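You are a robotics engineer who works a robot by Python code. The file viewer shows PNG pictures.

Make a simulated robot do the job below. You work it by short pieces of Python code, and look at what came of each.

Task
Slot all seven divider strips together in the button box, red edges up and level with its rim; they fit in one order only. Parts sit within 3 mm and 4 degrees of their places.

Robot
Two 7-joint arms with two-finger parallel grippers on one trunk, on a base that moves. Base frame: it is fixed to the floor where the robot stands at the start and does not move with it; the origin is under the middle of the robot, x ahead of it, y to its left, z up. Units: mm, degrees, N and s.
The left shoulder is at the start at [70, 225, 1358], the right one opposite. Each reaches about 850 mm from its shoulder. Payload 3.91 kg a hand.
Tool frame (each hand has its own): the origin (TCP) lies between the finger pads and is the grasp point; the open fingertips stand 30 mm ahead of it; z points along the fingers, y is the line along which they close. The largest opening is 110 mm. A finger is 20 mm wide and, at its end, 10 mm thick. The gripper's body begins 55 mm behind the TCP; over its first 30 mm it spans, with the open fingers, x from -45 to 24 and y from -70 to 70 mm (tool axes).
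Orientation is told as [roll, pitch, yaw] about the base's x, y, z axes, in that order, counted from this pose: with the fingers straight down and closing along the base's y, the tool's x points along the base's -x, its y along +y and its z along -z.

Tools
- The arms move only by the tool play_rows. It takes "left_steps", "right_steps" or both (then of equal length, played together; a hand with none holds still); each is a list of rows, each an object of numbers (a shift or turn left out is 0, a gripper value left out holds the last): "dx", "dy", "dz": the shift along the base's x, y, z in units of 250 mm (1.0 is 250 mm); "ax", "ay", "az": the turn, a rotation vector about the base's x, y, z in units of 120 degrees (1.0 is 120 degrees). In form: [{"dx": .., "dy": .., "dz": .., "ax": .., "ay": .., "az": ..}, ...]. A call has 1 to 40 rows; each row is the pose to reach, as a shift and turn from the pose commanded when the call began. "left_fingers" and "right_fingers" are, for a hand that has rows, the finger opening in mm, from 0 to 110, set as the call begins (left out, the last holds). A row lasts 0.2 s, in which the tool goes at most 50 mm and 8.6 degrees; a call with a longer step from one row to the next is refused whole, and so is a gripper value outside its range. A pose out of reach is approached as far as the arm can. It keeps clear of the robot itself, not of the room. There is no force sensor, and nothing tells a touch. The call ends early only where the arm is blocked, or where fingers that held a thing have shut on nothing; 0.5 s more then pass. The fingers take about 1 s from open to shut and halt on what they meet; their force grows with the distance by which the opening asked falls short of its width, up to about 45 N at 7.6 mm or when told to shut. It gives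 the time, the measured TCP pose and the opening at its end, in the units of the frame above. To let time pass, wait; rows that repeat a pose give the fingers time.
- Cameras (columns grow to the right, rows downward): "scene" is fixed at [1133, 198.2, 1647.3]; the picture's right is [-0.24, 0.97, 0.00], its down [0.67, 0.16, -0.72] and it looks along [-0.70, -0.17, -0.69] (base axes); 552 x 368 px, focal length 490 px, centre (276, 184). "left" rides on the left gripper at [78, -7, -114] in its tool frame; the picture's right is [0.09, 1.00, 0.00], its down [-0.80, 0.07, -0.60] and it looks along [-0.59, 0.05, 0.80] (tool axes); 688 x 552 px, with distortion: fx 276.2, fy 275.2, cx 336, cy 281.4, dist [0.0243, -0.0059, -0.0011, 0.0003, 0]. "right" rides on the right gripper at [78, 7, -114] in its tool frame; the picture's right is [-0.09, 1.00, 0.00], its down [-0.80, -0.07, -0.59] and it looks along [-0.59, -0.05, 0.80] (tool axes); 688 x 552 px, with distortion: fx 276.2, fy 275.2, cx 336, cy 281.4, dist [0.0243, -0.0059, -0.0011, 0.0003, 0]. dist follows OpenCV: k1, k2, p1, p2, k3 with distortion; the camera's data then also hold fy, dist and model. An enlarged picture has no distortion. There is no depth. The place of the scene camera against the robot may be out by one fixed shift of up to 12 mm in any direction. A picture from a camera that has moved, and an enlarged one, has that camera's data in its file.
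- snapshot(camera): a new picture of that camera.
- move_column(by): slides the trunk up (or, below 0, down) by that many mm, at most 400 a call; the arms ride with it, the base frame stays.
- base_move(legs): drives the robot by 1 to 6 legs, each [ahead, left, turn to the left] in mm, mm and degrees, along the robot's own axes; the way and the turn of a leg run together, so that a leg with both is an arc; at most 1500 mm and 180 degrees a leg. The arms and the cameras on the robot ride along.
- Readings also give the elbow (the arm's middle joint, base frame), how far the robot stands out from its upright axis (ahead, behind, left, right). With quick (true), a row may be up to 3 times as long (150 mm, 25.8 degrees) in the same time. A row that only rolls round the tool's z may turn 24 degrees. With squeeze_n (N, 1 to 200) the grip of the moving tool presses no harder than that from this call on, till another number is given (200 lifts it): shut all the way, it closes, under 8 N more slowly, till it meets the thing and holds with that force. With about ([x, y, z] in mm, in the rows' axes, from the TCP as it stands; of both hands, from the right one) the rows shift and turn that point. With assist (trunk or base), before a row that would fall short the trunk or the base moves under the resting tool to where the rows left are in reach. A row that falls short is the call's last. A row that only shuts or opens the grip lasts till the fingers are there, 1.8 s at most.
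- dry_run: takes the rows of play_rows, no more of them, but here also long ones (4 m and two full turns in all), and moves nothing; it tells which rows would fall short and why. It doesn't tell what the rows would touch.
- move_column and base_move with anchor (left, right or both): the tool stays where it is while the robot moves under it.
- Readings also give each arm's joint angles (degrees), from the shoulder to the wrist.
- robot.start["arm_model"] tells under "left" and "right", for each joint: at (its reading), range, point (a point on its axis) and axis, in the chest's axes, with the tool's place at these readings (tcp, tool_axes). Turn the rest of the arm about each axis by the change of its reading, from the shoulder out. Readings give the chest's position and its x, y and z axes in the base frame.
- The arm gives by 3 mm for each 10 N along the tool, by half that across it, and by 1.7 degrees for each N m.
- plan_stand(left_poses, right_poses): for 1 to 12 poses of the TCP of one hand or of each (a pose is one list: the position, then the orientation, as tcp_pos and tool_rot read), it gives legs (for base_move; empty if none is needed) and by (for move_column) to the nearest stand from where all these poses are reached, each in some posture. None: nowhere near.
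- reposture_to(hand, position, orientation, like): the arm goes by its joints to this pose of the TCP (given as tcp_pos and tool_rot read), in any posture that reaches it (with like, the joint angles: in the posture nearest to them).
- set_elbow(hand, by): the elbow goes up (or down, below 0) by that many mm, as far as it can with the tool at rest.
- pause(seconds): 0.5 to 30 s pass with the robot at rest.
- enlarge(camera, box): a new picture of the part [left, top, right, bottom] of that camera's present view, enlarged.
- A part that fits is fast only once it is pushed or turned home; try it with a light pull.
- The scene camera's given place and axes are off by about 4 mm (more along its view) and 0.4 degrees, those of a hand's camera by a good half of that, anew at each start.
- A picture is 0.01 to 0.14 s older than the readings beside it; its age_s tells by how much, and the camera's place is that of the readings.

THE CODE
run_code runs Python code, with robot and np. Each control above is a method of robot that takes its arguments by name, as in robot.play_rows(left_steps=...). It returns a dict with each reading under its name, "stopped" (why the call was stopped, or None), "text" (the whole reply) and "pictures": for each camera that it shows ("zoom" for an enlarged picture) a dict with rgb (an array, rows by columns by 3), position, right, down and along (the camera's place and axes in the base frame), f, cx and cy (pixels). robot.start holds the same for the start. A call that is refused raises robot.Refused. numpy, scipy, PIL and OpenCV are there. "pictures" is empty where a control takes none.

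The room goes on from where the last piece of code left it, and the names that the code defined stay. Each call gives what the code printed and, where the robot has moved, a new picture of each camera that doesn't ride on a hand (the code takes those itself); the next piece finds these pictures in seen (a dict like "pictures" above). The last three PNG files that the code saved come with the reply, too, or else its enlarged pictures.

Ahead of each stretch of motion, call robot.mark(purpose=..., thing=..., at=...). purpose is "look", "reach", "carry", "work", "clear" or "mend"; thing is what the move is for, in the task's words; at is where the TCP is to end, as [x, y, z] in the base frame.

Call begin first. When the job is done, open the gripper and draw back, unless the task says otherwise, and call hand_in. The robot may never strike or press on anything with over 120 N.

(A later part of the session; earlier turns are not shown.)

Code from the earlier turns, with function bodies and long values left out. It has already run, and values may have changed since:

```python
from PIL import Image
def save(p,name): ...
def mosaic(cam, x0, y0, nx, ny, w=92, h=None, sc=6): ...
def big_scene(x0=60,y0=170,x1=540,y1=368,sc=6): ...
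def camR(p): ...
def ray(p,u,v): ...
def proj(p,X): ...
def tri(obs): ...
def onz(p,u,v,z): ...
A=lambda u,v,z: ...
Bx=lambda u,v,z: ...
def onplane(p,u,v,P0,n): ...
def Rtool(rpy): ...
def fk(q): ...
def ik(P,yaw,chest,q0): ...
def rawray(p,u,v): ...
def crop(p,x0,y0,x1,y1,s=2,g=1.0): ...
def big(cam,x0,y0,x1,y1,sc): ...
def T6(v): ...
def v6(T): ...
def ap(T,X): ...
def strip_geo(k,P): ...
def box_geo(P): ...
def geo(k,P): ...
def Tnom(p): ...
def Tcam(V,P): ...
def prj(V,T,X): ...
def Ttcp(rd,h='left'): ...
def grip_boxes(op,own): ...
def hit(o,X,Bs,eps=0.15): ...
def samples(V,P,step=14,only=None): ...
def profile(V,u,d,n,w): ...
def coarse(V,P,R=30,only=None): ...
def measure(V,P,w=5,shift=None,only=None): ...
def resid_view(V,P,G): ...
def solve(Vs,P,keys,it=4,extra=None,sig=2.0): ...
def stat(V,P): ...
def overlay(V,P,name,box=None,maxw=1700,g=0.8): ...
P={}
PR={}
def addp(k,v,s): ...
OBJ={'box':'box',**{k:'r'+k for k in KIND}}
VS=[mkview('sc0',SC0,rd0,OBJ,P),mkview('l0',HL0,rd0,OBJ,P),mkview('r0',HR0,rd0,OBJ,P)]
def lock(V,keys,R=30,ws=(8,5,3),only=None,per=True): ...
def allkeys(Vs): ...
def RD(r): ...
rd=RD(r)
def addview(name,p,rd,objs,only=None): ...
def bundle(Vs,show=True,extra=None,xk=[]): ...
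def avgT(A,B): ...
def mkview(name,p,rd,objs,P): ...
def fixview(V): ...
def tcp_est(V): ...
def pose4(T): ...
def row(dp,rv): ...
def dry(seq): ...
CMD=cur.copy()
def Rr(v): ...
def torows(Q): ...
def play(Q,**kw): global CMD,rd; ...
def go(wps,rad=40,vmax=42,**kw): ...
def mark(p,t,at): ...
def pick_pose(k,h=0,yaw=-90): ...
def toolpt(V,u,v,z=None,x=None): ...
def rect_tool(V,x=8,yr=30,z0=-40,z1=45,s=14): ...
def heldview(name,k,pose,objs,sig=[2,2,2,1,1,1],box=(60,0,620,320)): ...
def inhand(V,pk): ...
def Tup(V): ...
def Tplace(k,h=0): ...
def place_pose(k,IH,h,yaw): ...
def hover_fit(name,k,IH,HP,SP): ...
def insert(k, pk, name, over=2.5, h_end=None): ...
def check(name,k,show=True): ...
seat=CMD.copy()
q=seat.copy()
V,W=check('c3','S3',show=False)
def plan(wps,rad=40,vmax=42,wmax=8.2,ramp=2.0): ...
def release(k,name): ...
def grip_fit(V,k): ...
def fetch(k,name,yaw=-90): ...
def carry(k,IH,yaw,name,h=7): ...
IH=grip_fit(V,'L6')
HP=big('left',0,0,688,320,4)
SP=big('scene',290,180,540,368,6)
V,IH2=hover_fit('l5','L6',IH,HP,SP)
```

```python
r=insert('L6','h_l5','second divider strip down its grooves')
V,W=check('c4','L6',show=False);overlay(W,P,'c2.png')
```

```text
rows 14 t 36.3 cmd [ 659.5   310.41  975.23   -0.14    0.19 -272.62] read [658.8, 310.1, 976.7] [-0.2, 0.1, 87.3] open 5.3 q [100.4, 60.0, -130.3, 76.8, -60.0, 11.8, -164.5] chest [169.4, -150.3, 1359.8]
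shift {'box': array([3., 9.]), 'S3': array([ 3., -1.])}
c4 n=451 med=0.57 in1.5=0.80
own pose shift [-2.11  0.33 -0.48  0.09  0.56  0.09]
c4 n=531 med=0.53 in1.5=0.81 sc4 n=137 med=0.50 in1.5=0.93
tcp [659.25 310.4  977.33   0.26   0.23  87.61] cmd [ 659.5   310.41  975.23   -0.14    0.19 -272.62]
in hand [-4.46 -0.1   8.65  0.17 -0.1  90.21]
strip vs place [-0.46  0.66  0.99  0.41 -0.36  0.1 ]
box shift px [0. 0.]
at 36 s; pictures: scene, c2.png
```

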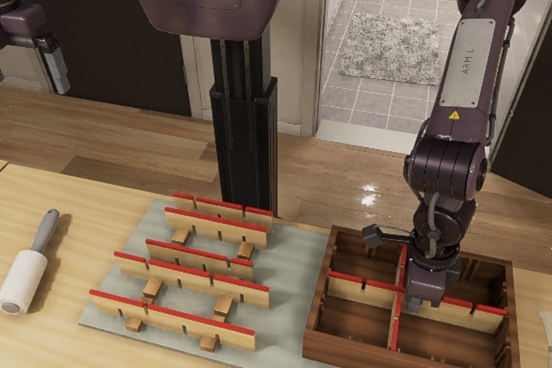

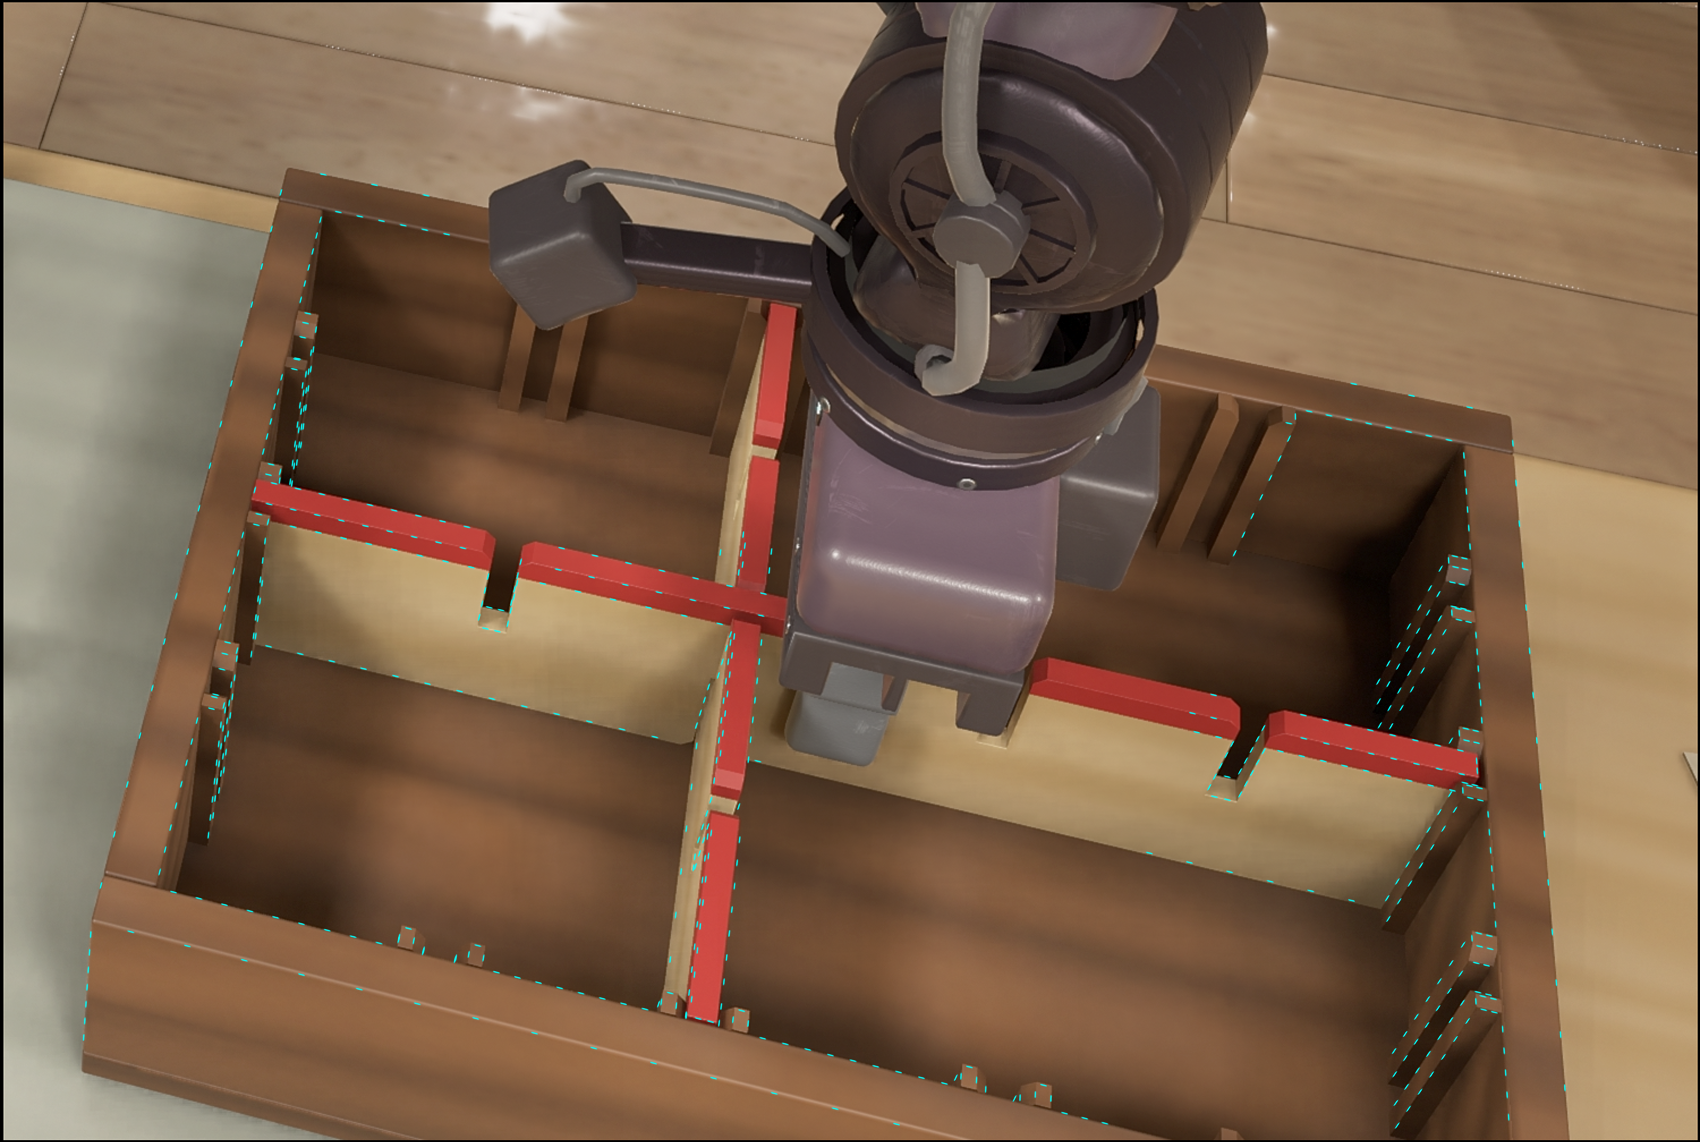

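```python
release('L6','second divider strip')
V,IH=fetch('S1','third divider strip (short, middle slot from below)')
```

```text
rows 1 t 37.2 cmd [ 659.5   310.41  976.3    -0.14    0.19 -272.62] read [659.1, 309.6, 975.8] [-0.1, 0.2, 87.3] open 26.2 q [100.2, 59.9, -130.3, 76.6, -59.9, 12.0, -164.5] chest [169.9, -150.6, 1359.7]
rows 29 t 44.1 cmd [532.85 -38.36 965.48   0.2    0.1  -92.3 ] read [533.0, -39.9, 966.5] [0.0, 0.1, -92.3] open 26.2 q [90.6, 32.3, -117.0, 114.5, -65.2, -10.4, 77.6] chest [169.8, -152.7, 1358.1]
rows 1 t 46.3 cmd [532.85 -38.36 965.48   0.2    0.1  -92.3 ] read [532.4, -39.2, 967.1] [-0.1, 0.2, -92.2] open 5.2 q [90.6, 32.2, -117.0, 114.6, -65.4, -10.6, 77.9] chest [169.6, -152.7, 1358.1]
shift {'S2': array([-3.,  4.]), 'S4': array([-5.,  3.]), 'L5': array([-6.,  2.]), 'L7': array([0., 0.])}
gS1 n=295 med=0.52 in1.5=0.90
gS1 n=382 med=0.53 in1.5=0.88 [ 0.04 -0.36 -0.06 -0.    0.11  0.04]
tcp [532.13 -39.02 966.32   0.06   0.23 -92.11] moved [-0.79  0.06 -0.   -0.   -0.19  0.14] in hand [14.27 -0.1   6.92 -0.22 -0.11 89.95]
at 46 s; pictures: scene, c0.png
```

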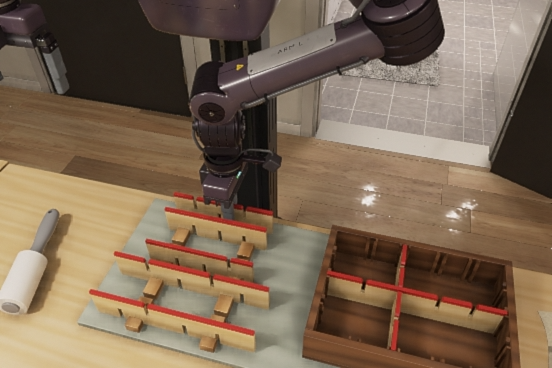

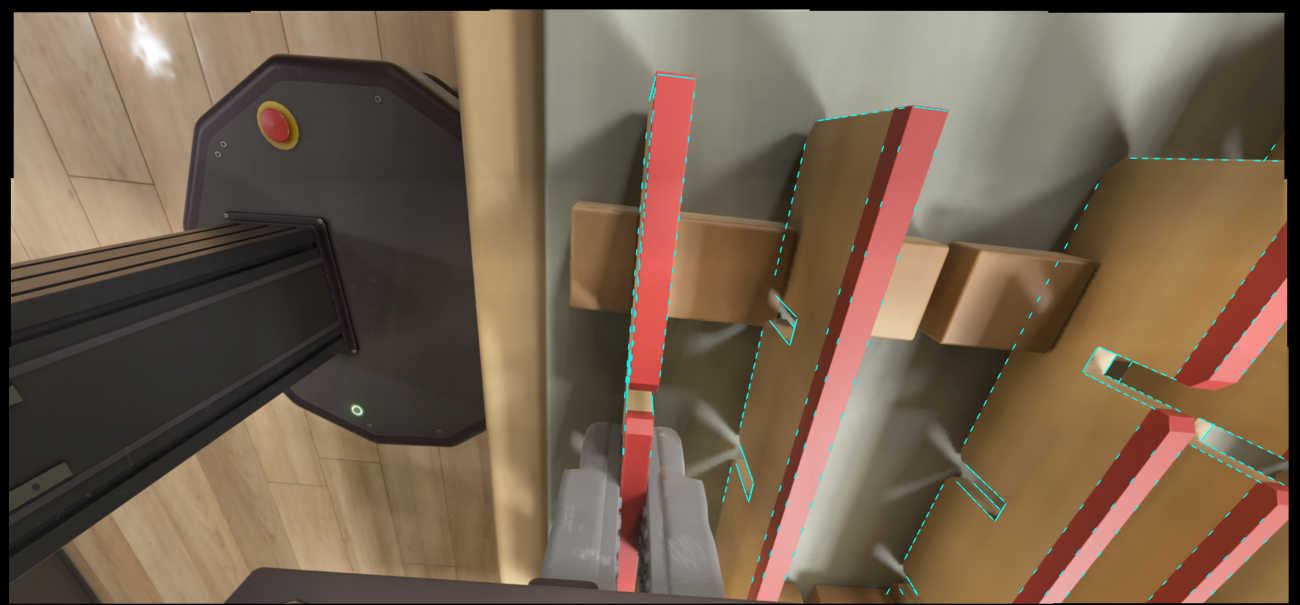

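```python
def carry(k,IH,yaw,name,h=7):
    hv=place_pose(k,IH,60+h,yaw)+[.4,.3,.5,.05,.05,0];a=CMD.copy();a[2]=1076;b=hv.copy();b[2]=1076
    Q=plan([a,b,hv],[42,40]);t=robot.dry_run(left_steps=torows(Q))['text'];assert 'every row' in t,t
    mark('carry',name,place_pose(k,IH,0,yaw));return play(Q)
def fresh(tag):
    for k,pk in list(OBJ.items()):
        if pk[0]=='p': addp('p'+k+tag,v6(Tplace(k,.4)),[.6,.6,1,.3,.7,.3]);OBJ[k]='p'+k+tag
def placed():
    for k,pk in OBJ.items():
        if pk[0]=='p': print(k,v6(np.linalg.inv(Tplace(k))@T6(P[pk])))
r=carry('S1',IH,-180,'third divider strip into the button box')
HP=big('left',0,0,688,320,4);SP=big('scene',290,180,540,368,6);fresh('a')
V,IH2=hover_fit('l6','S1',IH,HP,SP);placed()
```

```text
rows 17 t 50.8 cmd [ 685.12  397.92 1045.66   -0.06    0.27 -182.24] read [683.3, 396.7, 1044.8] [-0.2, 0.0, 177.7] open 5.2 q [103.4, 57.3, -128.2, 56.3, -70.7, 20.4, -92.0] chest [170.9, -149.9, 1359.2]
shift {'box': array([-1., 10.]), 'S3': array([-3.,  2.]), 'L6': array([1., 5.])}
l6 n=872 med=0.64 in1.5=0.76
own pose shift [ 0.34 -0.56 -0.82  0.07  0.03 -0.07]
l6 n=988 med=0.32 in1.5=0.89 sl6 n=730 med=0.31 in1.5=0.91
box [666.48 306.51 985.05   0.01   0.01  -2.23] [0.2  0.18 0.39 0.02 0.02 0.05]
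h_l6 [ 669.49  397.25 1052.48   -0.42    0.12  -92.25] [0.26 0.22 0.69 0.39 0.08 0.09]
c_left [ 1.31  1.56  1.45 -0.03  0.06 -0.19] [0.21 0.31 0.37 0.03 0.04 0.05]
n_l6 [-0.03 -0.32 -0.57  0.01  0.05 -0.03] [0.33 0.3  0.26 0.04 0.04 0.03]
tcp [ 683.13  396.75 1044.67   -0.17    0.07  177.72] cmd [ 685.12  397.92 1045.66   -0.06    0.27 -182.24]
in hand [13.63  0.01  7.83 -0.49 -0.06 90.03]
strip vs place (across, along, up, tilt, lean, yaw) [ 1.2  -0.53 67.42 -0.41  0.11 -0.03]
S3 [-0.32 -0.22  0.2   0.03  0.05 -0.01]
L6 [-0.11  0.69  0.24  0.02 -0.04 -0.21]
at 51 s; pictures: scene, c1.png, c2.png
```

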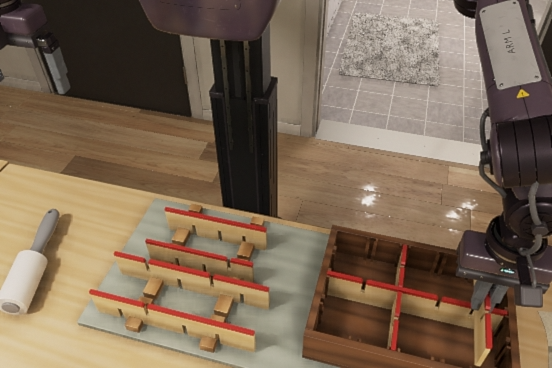

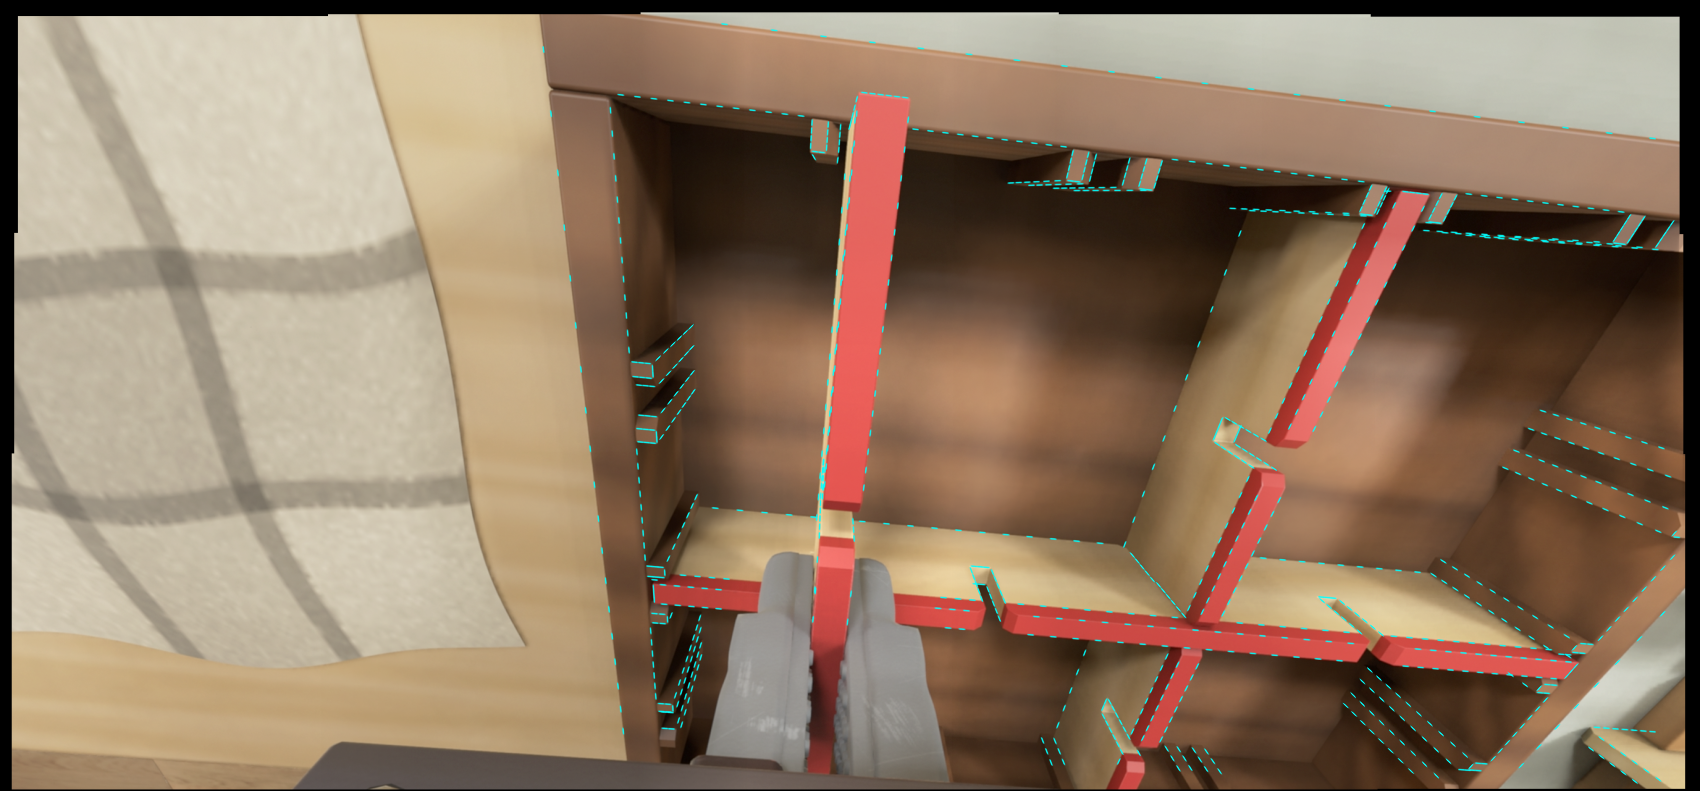

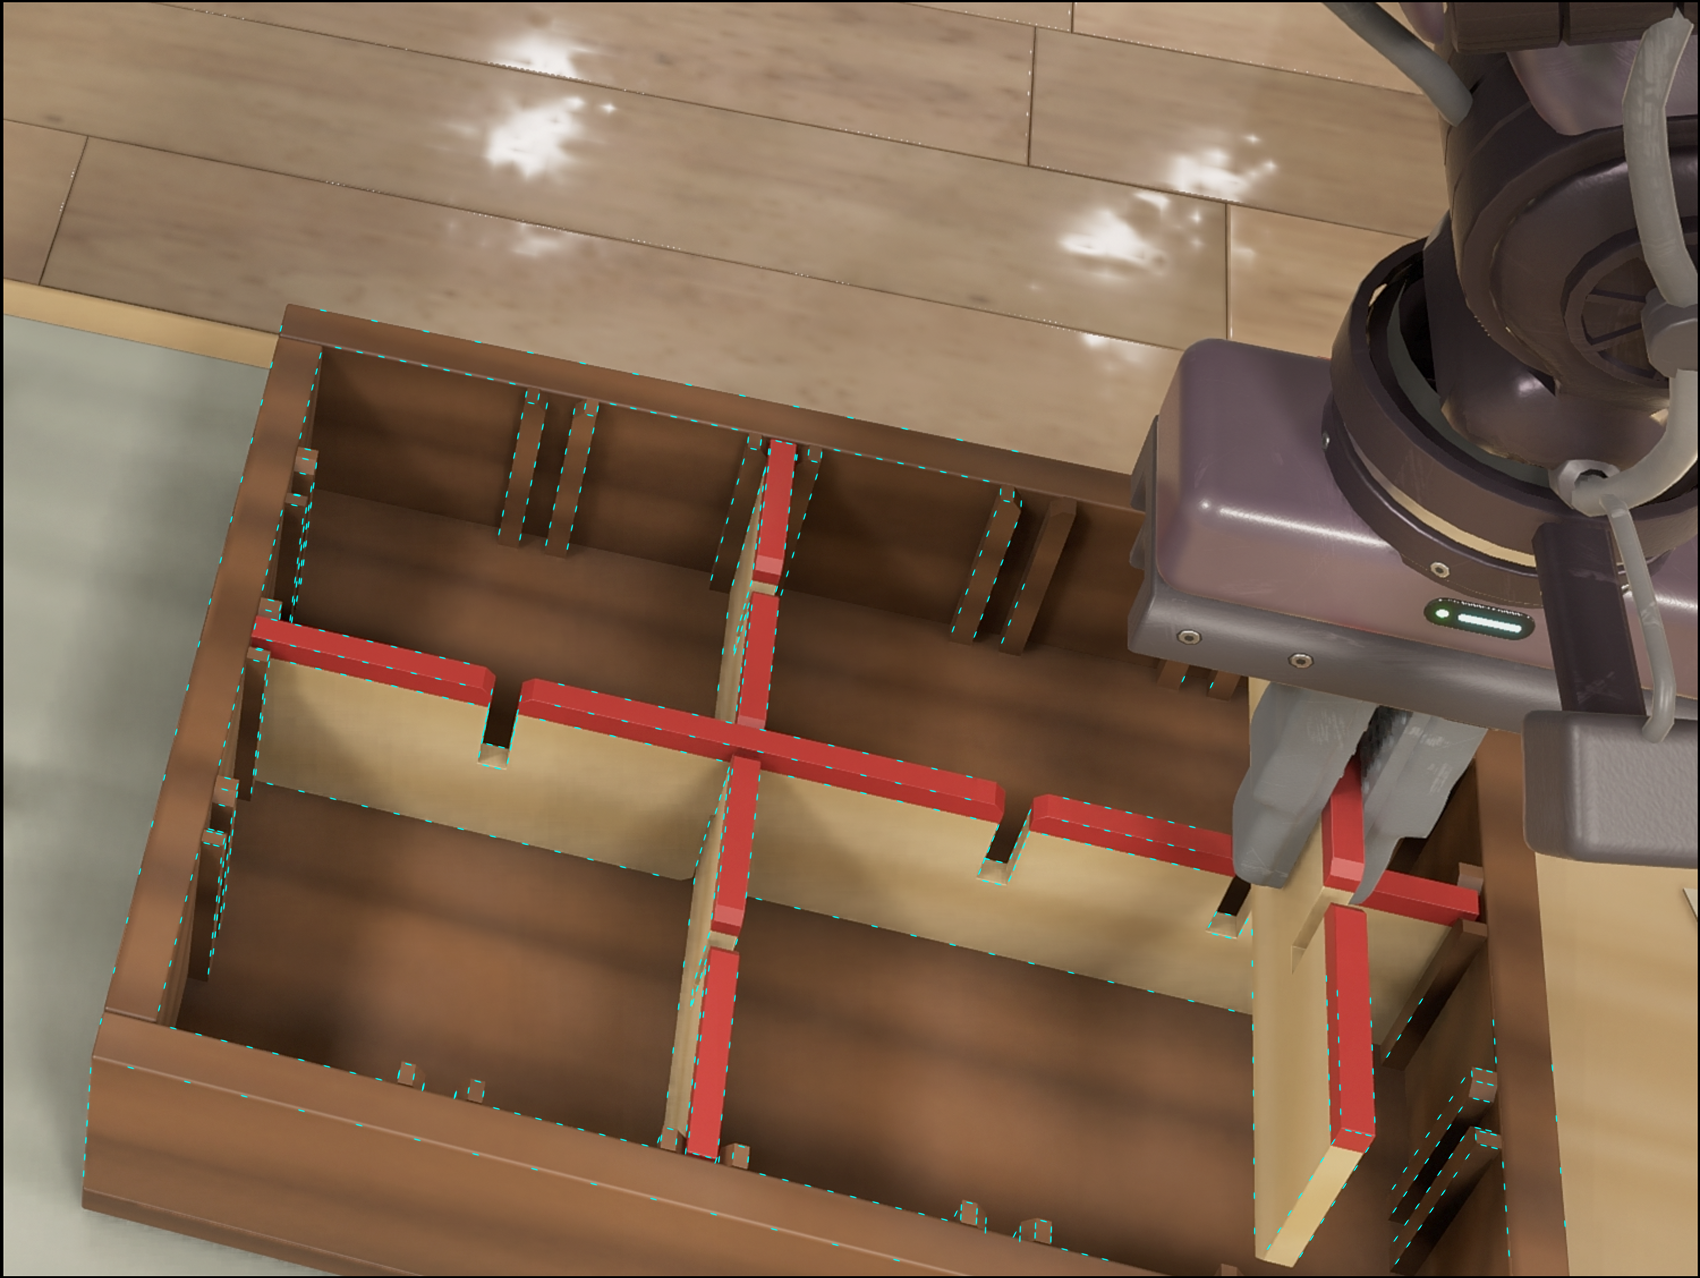

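```python
def refit(pk,k,IH):
    V,W=VS[-2:];PR[pk]=(v6(Tup(V)@IH),np.array([.5,.5,.5,.1,.3,.3]))
    PR[pk][0][5]+=360*round((P[pk][5]-PR[pk][0][5])/360)
    for _ in range(2):
        solve([V,W],P,[pk],it=5)
        for X in(V,W): measure(X,P,3,only=[k])
    print('strip vs place',v6(np.linalg.inv(Tplace(k))@T6(P[pk])));return np.linalg.inv(Tup(V))@T6(P[pk])
def insert(k,pk,name,over=2.5,bias=(0,.4)):
    Ts=T6(P[pk]);e=v6(np.linalg.inv(Tplace(k))@Ts);h0=e[2];Tt=Tup(VS[-2]);act=v6(Tt)
    assert abs(e[:2]).max()<3 and abs(e[3:]).max()<1
    def q(h):
        t=v6(Tplace(k,h)@np.linalg.inv(Ts)@Tt);d=np.r_[CMD[:3]+t[:3]-act[:3],(Rr(t)*Rr(act).inv()*Rr(CMD)).as_euler('xyz',degrees=True)]
        d[5]+=360*round((CMD[5]-d[5])/360);d[:2]+=np.array(bias)*np.clip((h0-h)/35,0,1);return d
    hs=[h0-1.5,62,58,53,46,39,33,28,22,15,8,3,0,-over]
    Q=np.array([q(h) for h in hs]);mark('carry',name,Q[-2]);return play(Q)
def scheck(name,k):
    o=dict(OBJ);pk='h_'+name;o[k]=pk;addp(pk,v6(T6(pose4(Ttcp(rd)))@IH2),[1,1,1,1,1,1])
    print('by reading',v6(np.linalg.inv(Tplace(k))@T6(P[pk])))
    addp(pk,v6(Tplace(k,.3)),[.5,.5,2,1,.5,.3])
    W=mkview('s'+name,big('scene',290,200,540,368,6),rd,o,P)
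    for w in(6,4,3): measure(W,P,w,only=[k]);solve([W],P,[pk],it=6)
    print(stat(W,P),'by picture',v6(np.linalg.inv(Tplace(k))@T6(P[pk])),'box shift px',coarse(W,P,10,only=['box']));overlay(W,P,'c2.png',maxw=1500)
IH2=refit('h_l6','S1',IH)
r=insert('S1','h_l6','third divider strip down its grooves',bias=(0,.2))
scheck('c5','S1')
```

```text
strip vs place [ 1.16 -0.54 66.96 -0.14  0.1  -0.05]
rows 14 t 54.0 cmd [ 685.71  399.27  976.24    0.04    0.41 -182.19] read [685.6, 397.9, 979.1] [-0.1, 0.1, 177.7] open 5.2 q [90.8, 54.0, -124.1, 49.3, -63.4, 21.3, -91.9] chest [168.4, -150.1, 1358.4]
by reading [-0.09  1.9   1.38 -0.11  0.03 -0.07]
sc5 n=18 med=0.06 in1.5=1.00 by picture [-0.2  -0.    1.14  0.18  0.12  0.06] box shift px [0. 0.]
at 54 s; pictures: scene, c2.png
```

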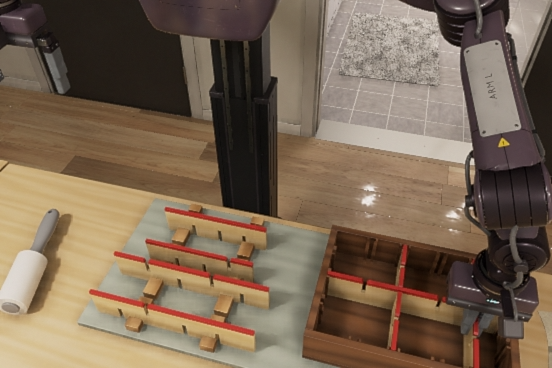

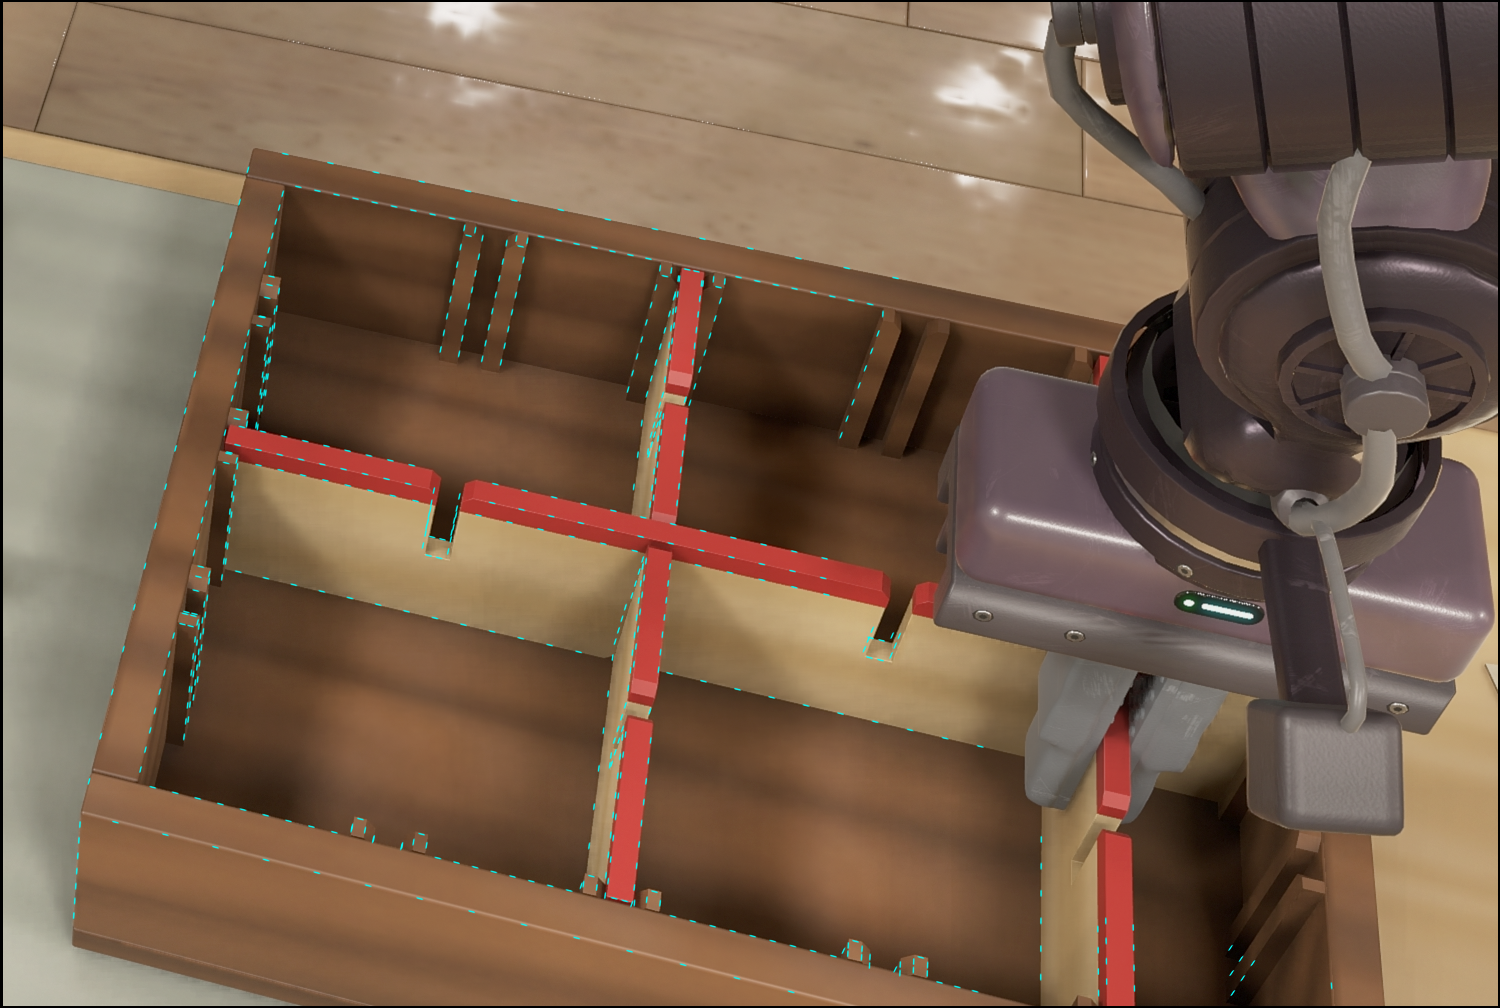

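```python
def release(k,name):
    q=CMD.copy();q[2]+=2;mark('clear',name,[q[0],q[1],1030]);r=play([q],left_fingers=26)
    assert r['left_opening']>12
    addp('p'+k,v6(Tplace(k,.4)),[.6,.6,.5,.2,.5,.3]);OBJ[k]='p'+k
def boxcheck(tag):
    fresh(tag);o={k:v for k,v in OBJ.items() if v[0]!='r'}
    W=mkview('sb'+tag,big('scene',290,200,540,368,6),rd,o,P)
    for w in(6,4,3): measure(W,P,w);solve([W],P,[v for v in o.values() if v!='box'],it=5)
    print(stat(W,P));placed();overlay(W,P,'c2.png',maxw=1500);return W
release('S1','third divider strip')
V,IH=fetch('L5','fourth divider strip (long, two slots from below)')
W=boxcheck('b')
```

```text
rows 1 t 55.0 cmd [ 685.71  399.27  978.24    0.04    0.41 -182.19] read [686.0, 397.7, 976.0] [-0.1, 0.0, 177.7] open 26.4 q [90.9, 54.1, -124.0, 49.5, -63.4, 21.2, -91.9] chest [169.3, -149.2, 1358.6]
rows 19 t 59.8 cmd [692.36 -54.56 965.6    0.2    0.1  -92.24] read [693.3, -55.6, 966.8] [0.2, 0.1, -92.4] open 26.4 q [90.5, 18.0, -116.1, 77.3, -64.6, 5.6, 58.3] chest [169.0, -153.0, 1358.8]
rows 1 t 61.6 cmd [692.36 -54.56 965.6    0.2    0.1  -92.24] read [693.1, -55.2, 967.0] [0.0, -0.4, -92.3] open 5.3 q [90.4, 18.3, -116.0, 77.4, -64.4, 5.8, 58.1] chest [168.7, -152.9, 1358.8]
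shift {'S2': array([0., 2.]), 'S4': array([-2.,  3.]), 'L7': array([-3.,  0.])}
gL5 n=396 med=0.42 in1.5=0.97
gL5 n=489 med=0.45 in1.5=0.93 [ 0.32  0.02 -0.32  0.08 -0.   -0.01]
tcp [692.46 -55.5  966.82  -0.01  -0.24 -92.27] moved [ 0.09 -0.06 -0.1  -0.02  0.12 -0.12] in hand [ 4.15 -0.    6.36  0.22  0.03 89.91]
sbb n=994 med=0.28 in1.5=0.92
S3 [-0.09 -0.18  0.13  0.04 -0.06 -0.1 ]
L6 [-0.13 -0.2   0.18  0.05 -0.05 -0.12]
S1 [-0.73  0.62 -0.09  0.02  0.06 -0.  ]
at 62 s; pictures: scene, c0.png, c2.png
```

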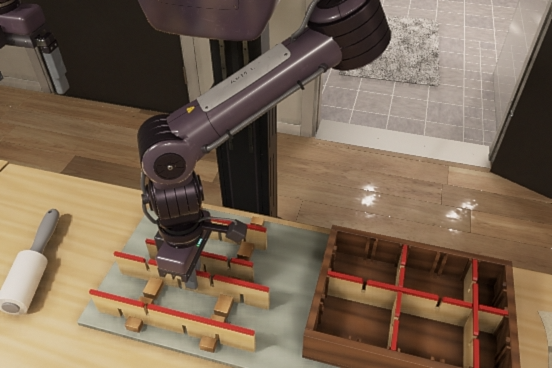

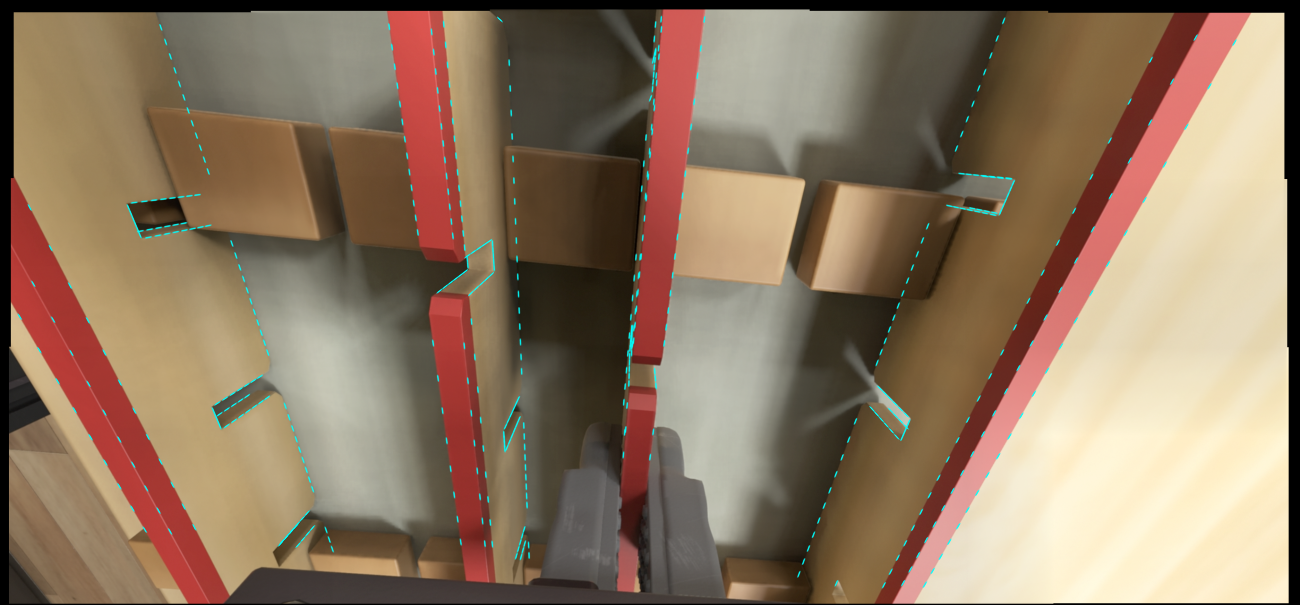

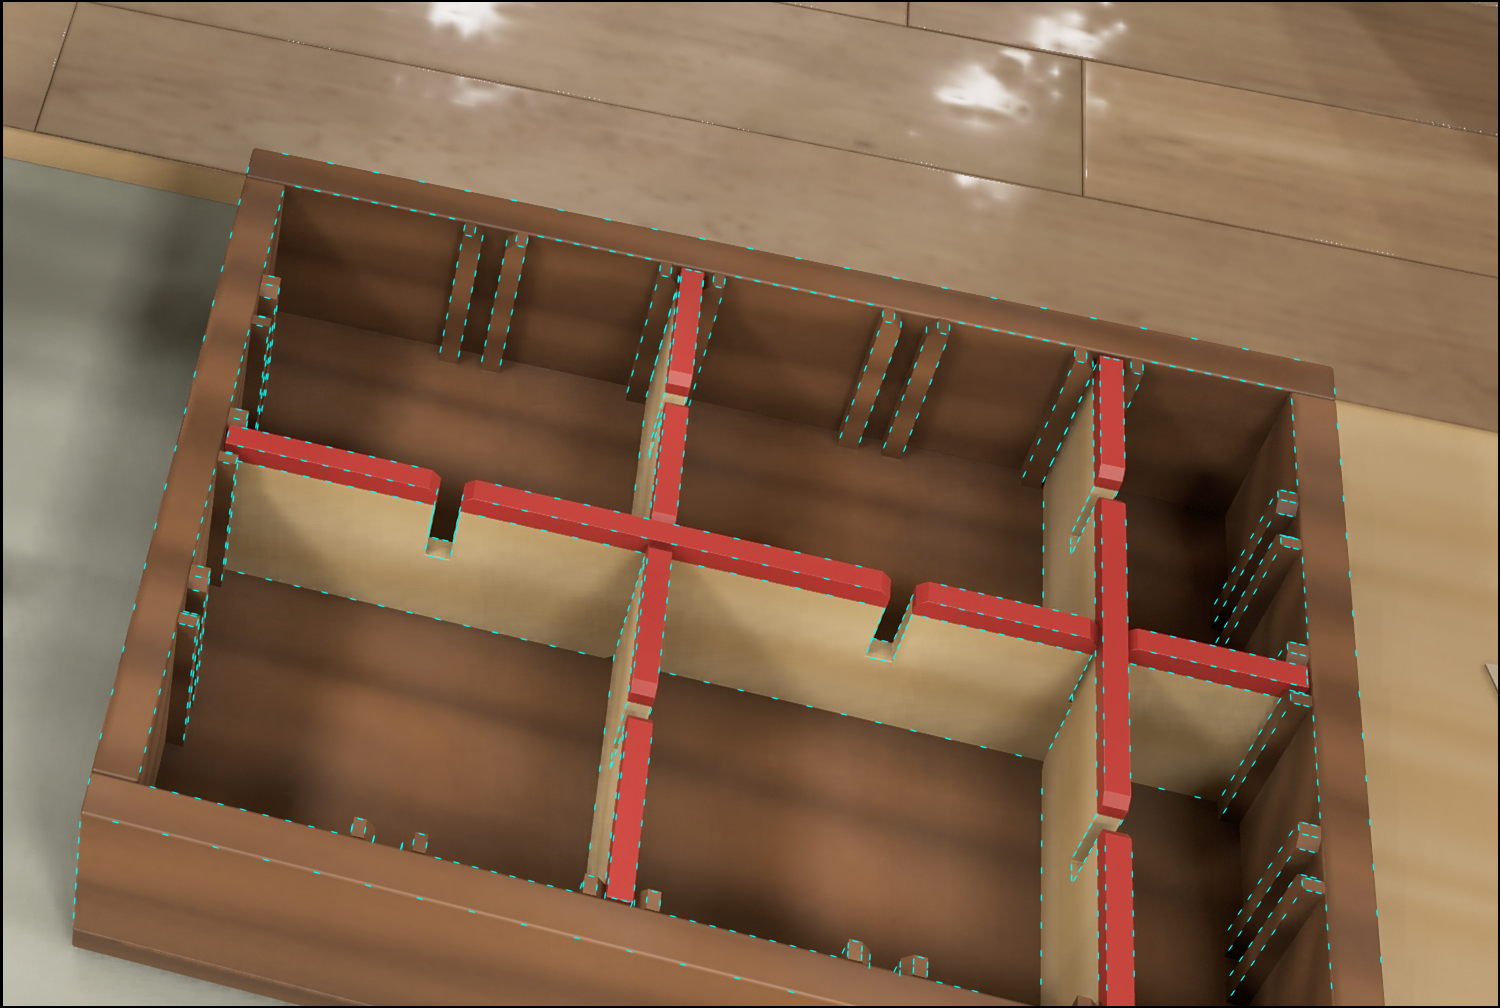

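```python
r=carry('L5',IH,-90,'fourth divider strip into the button box')
HP=big('left',0,0,688,320,4);SP=big('scene',290,180,545,368,6)
V,IH2=hover_fit('l7','L5',IH,HP,SP);placed();IH2=refit('h_l7','L5',IH)
```

```text
rows 15 t 65.8 cmd [ 711.01  309.21 1046.17    0.07   -0.16  -92.13] read [711.0, 307.6, 1046.8] [0.0, -0.5, -92.3] open 5.3 q [105.4, 51.9, -128.6, 65.9, -69.1, 19.3, 12.2] chest [170.4, -150.5, 1358.1]
shift {'box': array([-1.,  2.]), 'S3': array([-1.,  2.]), 'L6': array([-2.,  2.]), 'S1': array([1., 2.])}
l7 n=839 med=0.45 in1.5=0.94
own pose shift [ 0.46 -0.03  0.36  0.12 -0.06 -0.05]
l7 n=937 med=0.32 in1.5=0.92 sl7 n=614 med=0.23 in1.5=0.93
box [666.32 306.48 984.98   0.     0.    -2.19] [0.16 0.15 0.29 0.02 0.02 0.04]
h_l7 [ 710.42  303.76 1053.17   -0.1     0.01   -2.2 ] [0.19 0.19 0.34 0.1  0.08 0.08]
c_left [ 1.28  1.57  1.53 -0.02  0.08 -0.21] [0.21 0.27 0.31 0.03 0.04 0.04]
n_l7 [ 0.08 -0.2   0.18  0.04 -0.01 -0.03] [0.28 0.26 0.23 0.05 0.04 0.04]
tcp [ 710.45  307.86 1046.75   -0.05   -0.3   -92.28] cmd [ 711.01  309.21 1046.17    0.07   -0.16  -92.13]
in hand [ 4.13  0.13  6.4   0.2  -0.04 90.07]
strip vs place (across, along, up, tilt, lean, yaw) [ 0.17 -1.02 68.19 -0.1   0.01 -0.01]
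S3 [-0.06 -0.32  0.47  0.1   0.01 -0.15]
L6 [-0.08 -0.25  0.27 -0.01 -0.02 -0.16]
S1 [-0.65  0.83  0.24 -0.01  0.04  0.02]
strip vs place [ 0.15 -1.04 68.16 -0.08  0.01 -0.03]
at 66 s; pictures: scene, c1.png, c2.png
```

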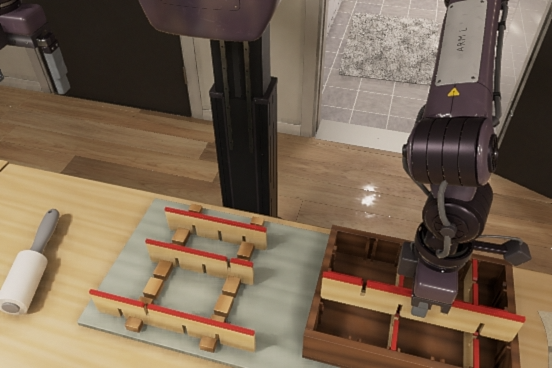

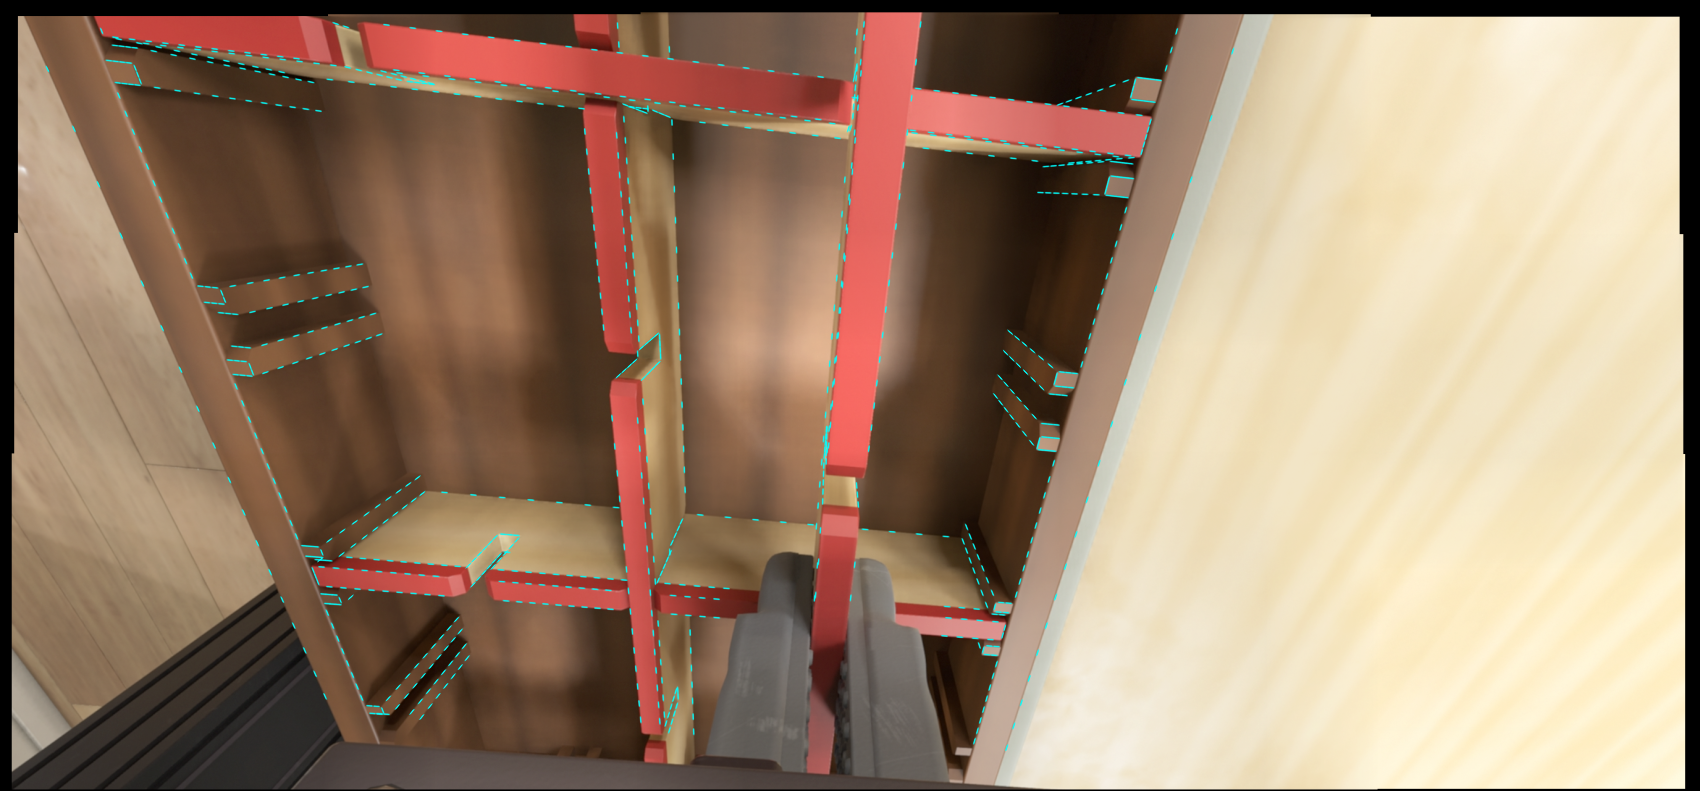

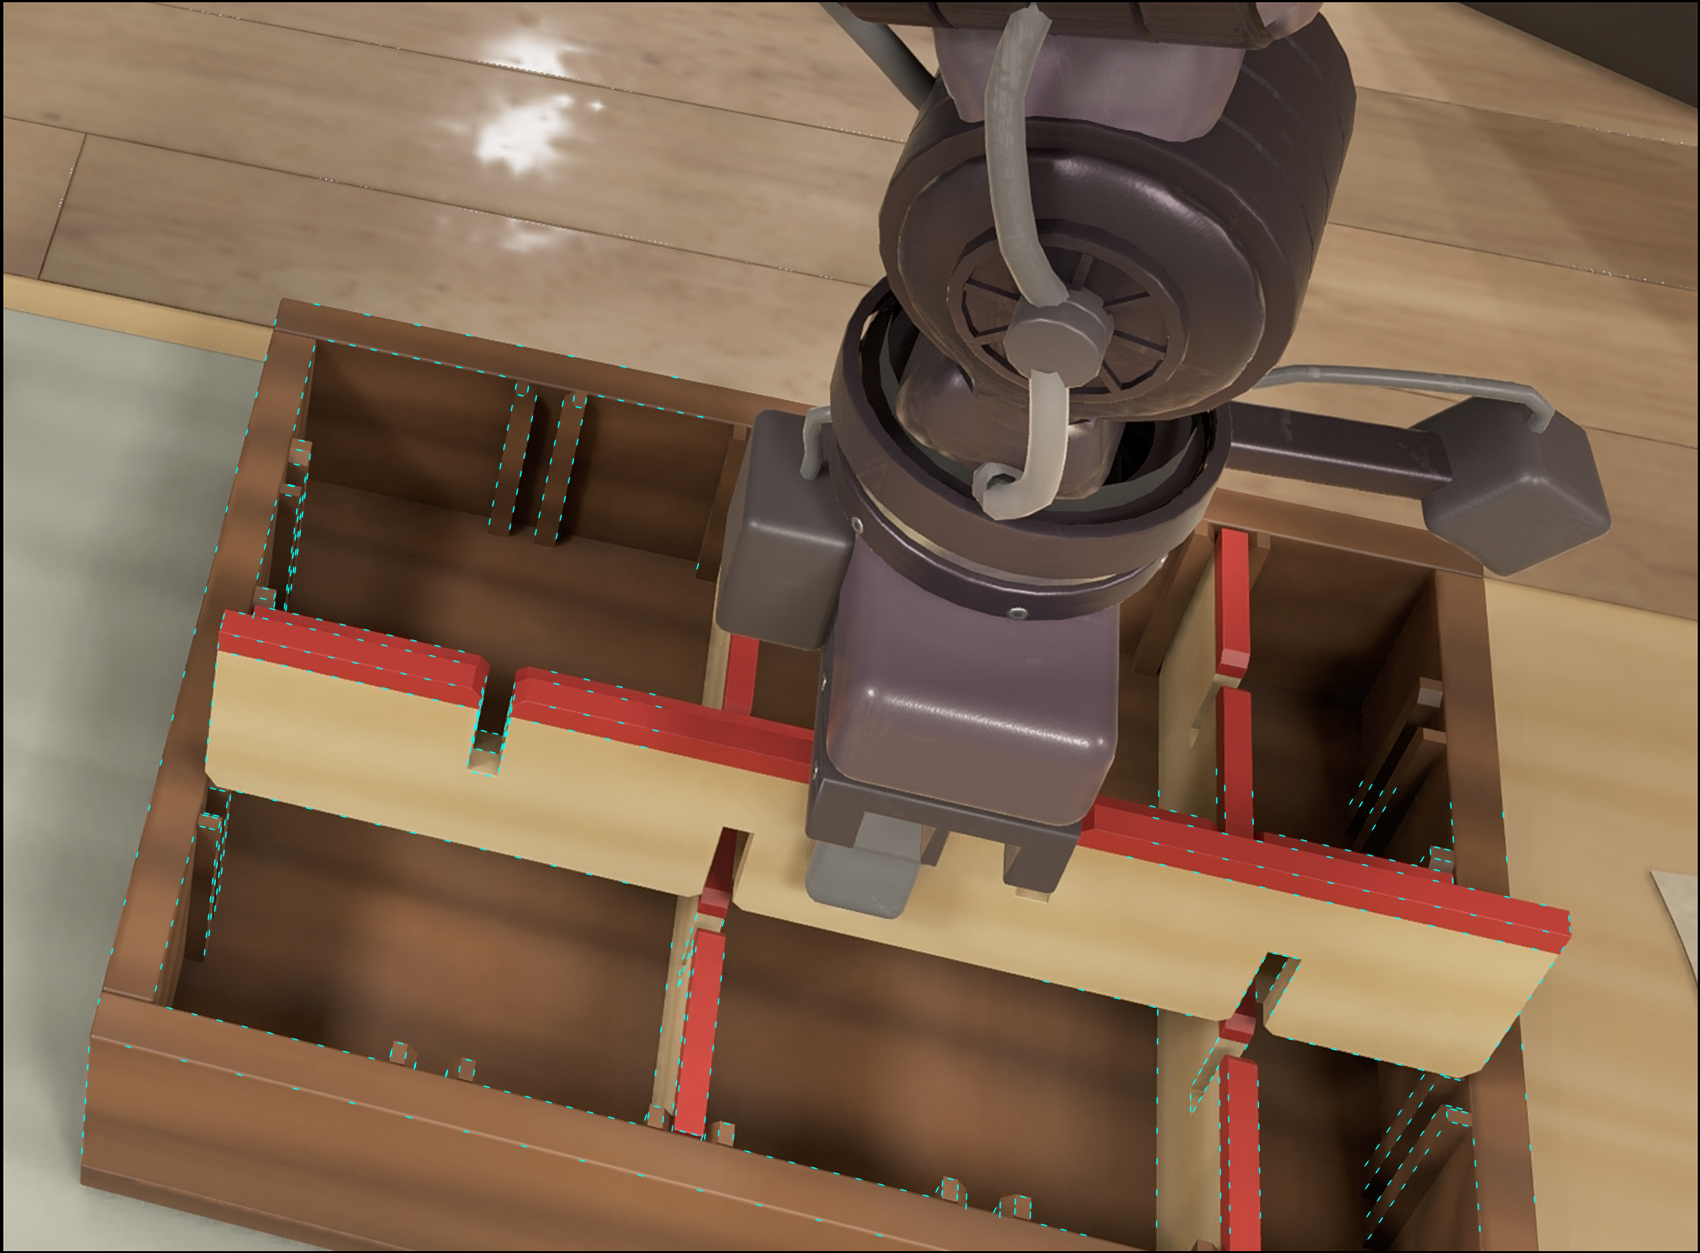

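```python
r=insert('L5','h_l7','fourth divider strip down its grooves',bias=(-.2,.1))
scheck('c6','L5')
```

```text
rows 14 t 68.9 cmd [710.7  310.37 975.51   0.08  -0.09 -92.1 ] read [711.2, 310.1, 979.1] [0.0, -0.4, -92.3] open 5.3 q [92.4, 50.4, -121.7, 59.6, -64.1, 16.1, 10.3] chest [168.8, -150.1, 1357.3]
by reading [ 0.81  1.23  0.52 -0.18 -0.04 -0.05]
sc6 n=124 med=0.27 in1.5=0.97 by picture [-0.1   0.46  1.07 -0.04  0.11  0.01] box shift px [0. 0.]
at 69 s; pictures: scene, c2.png
```

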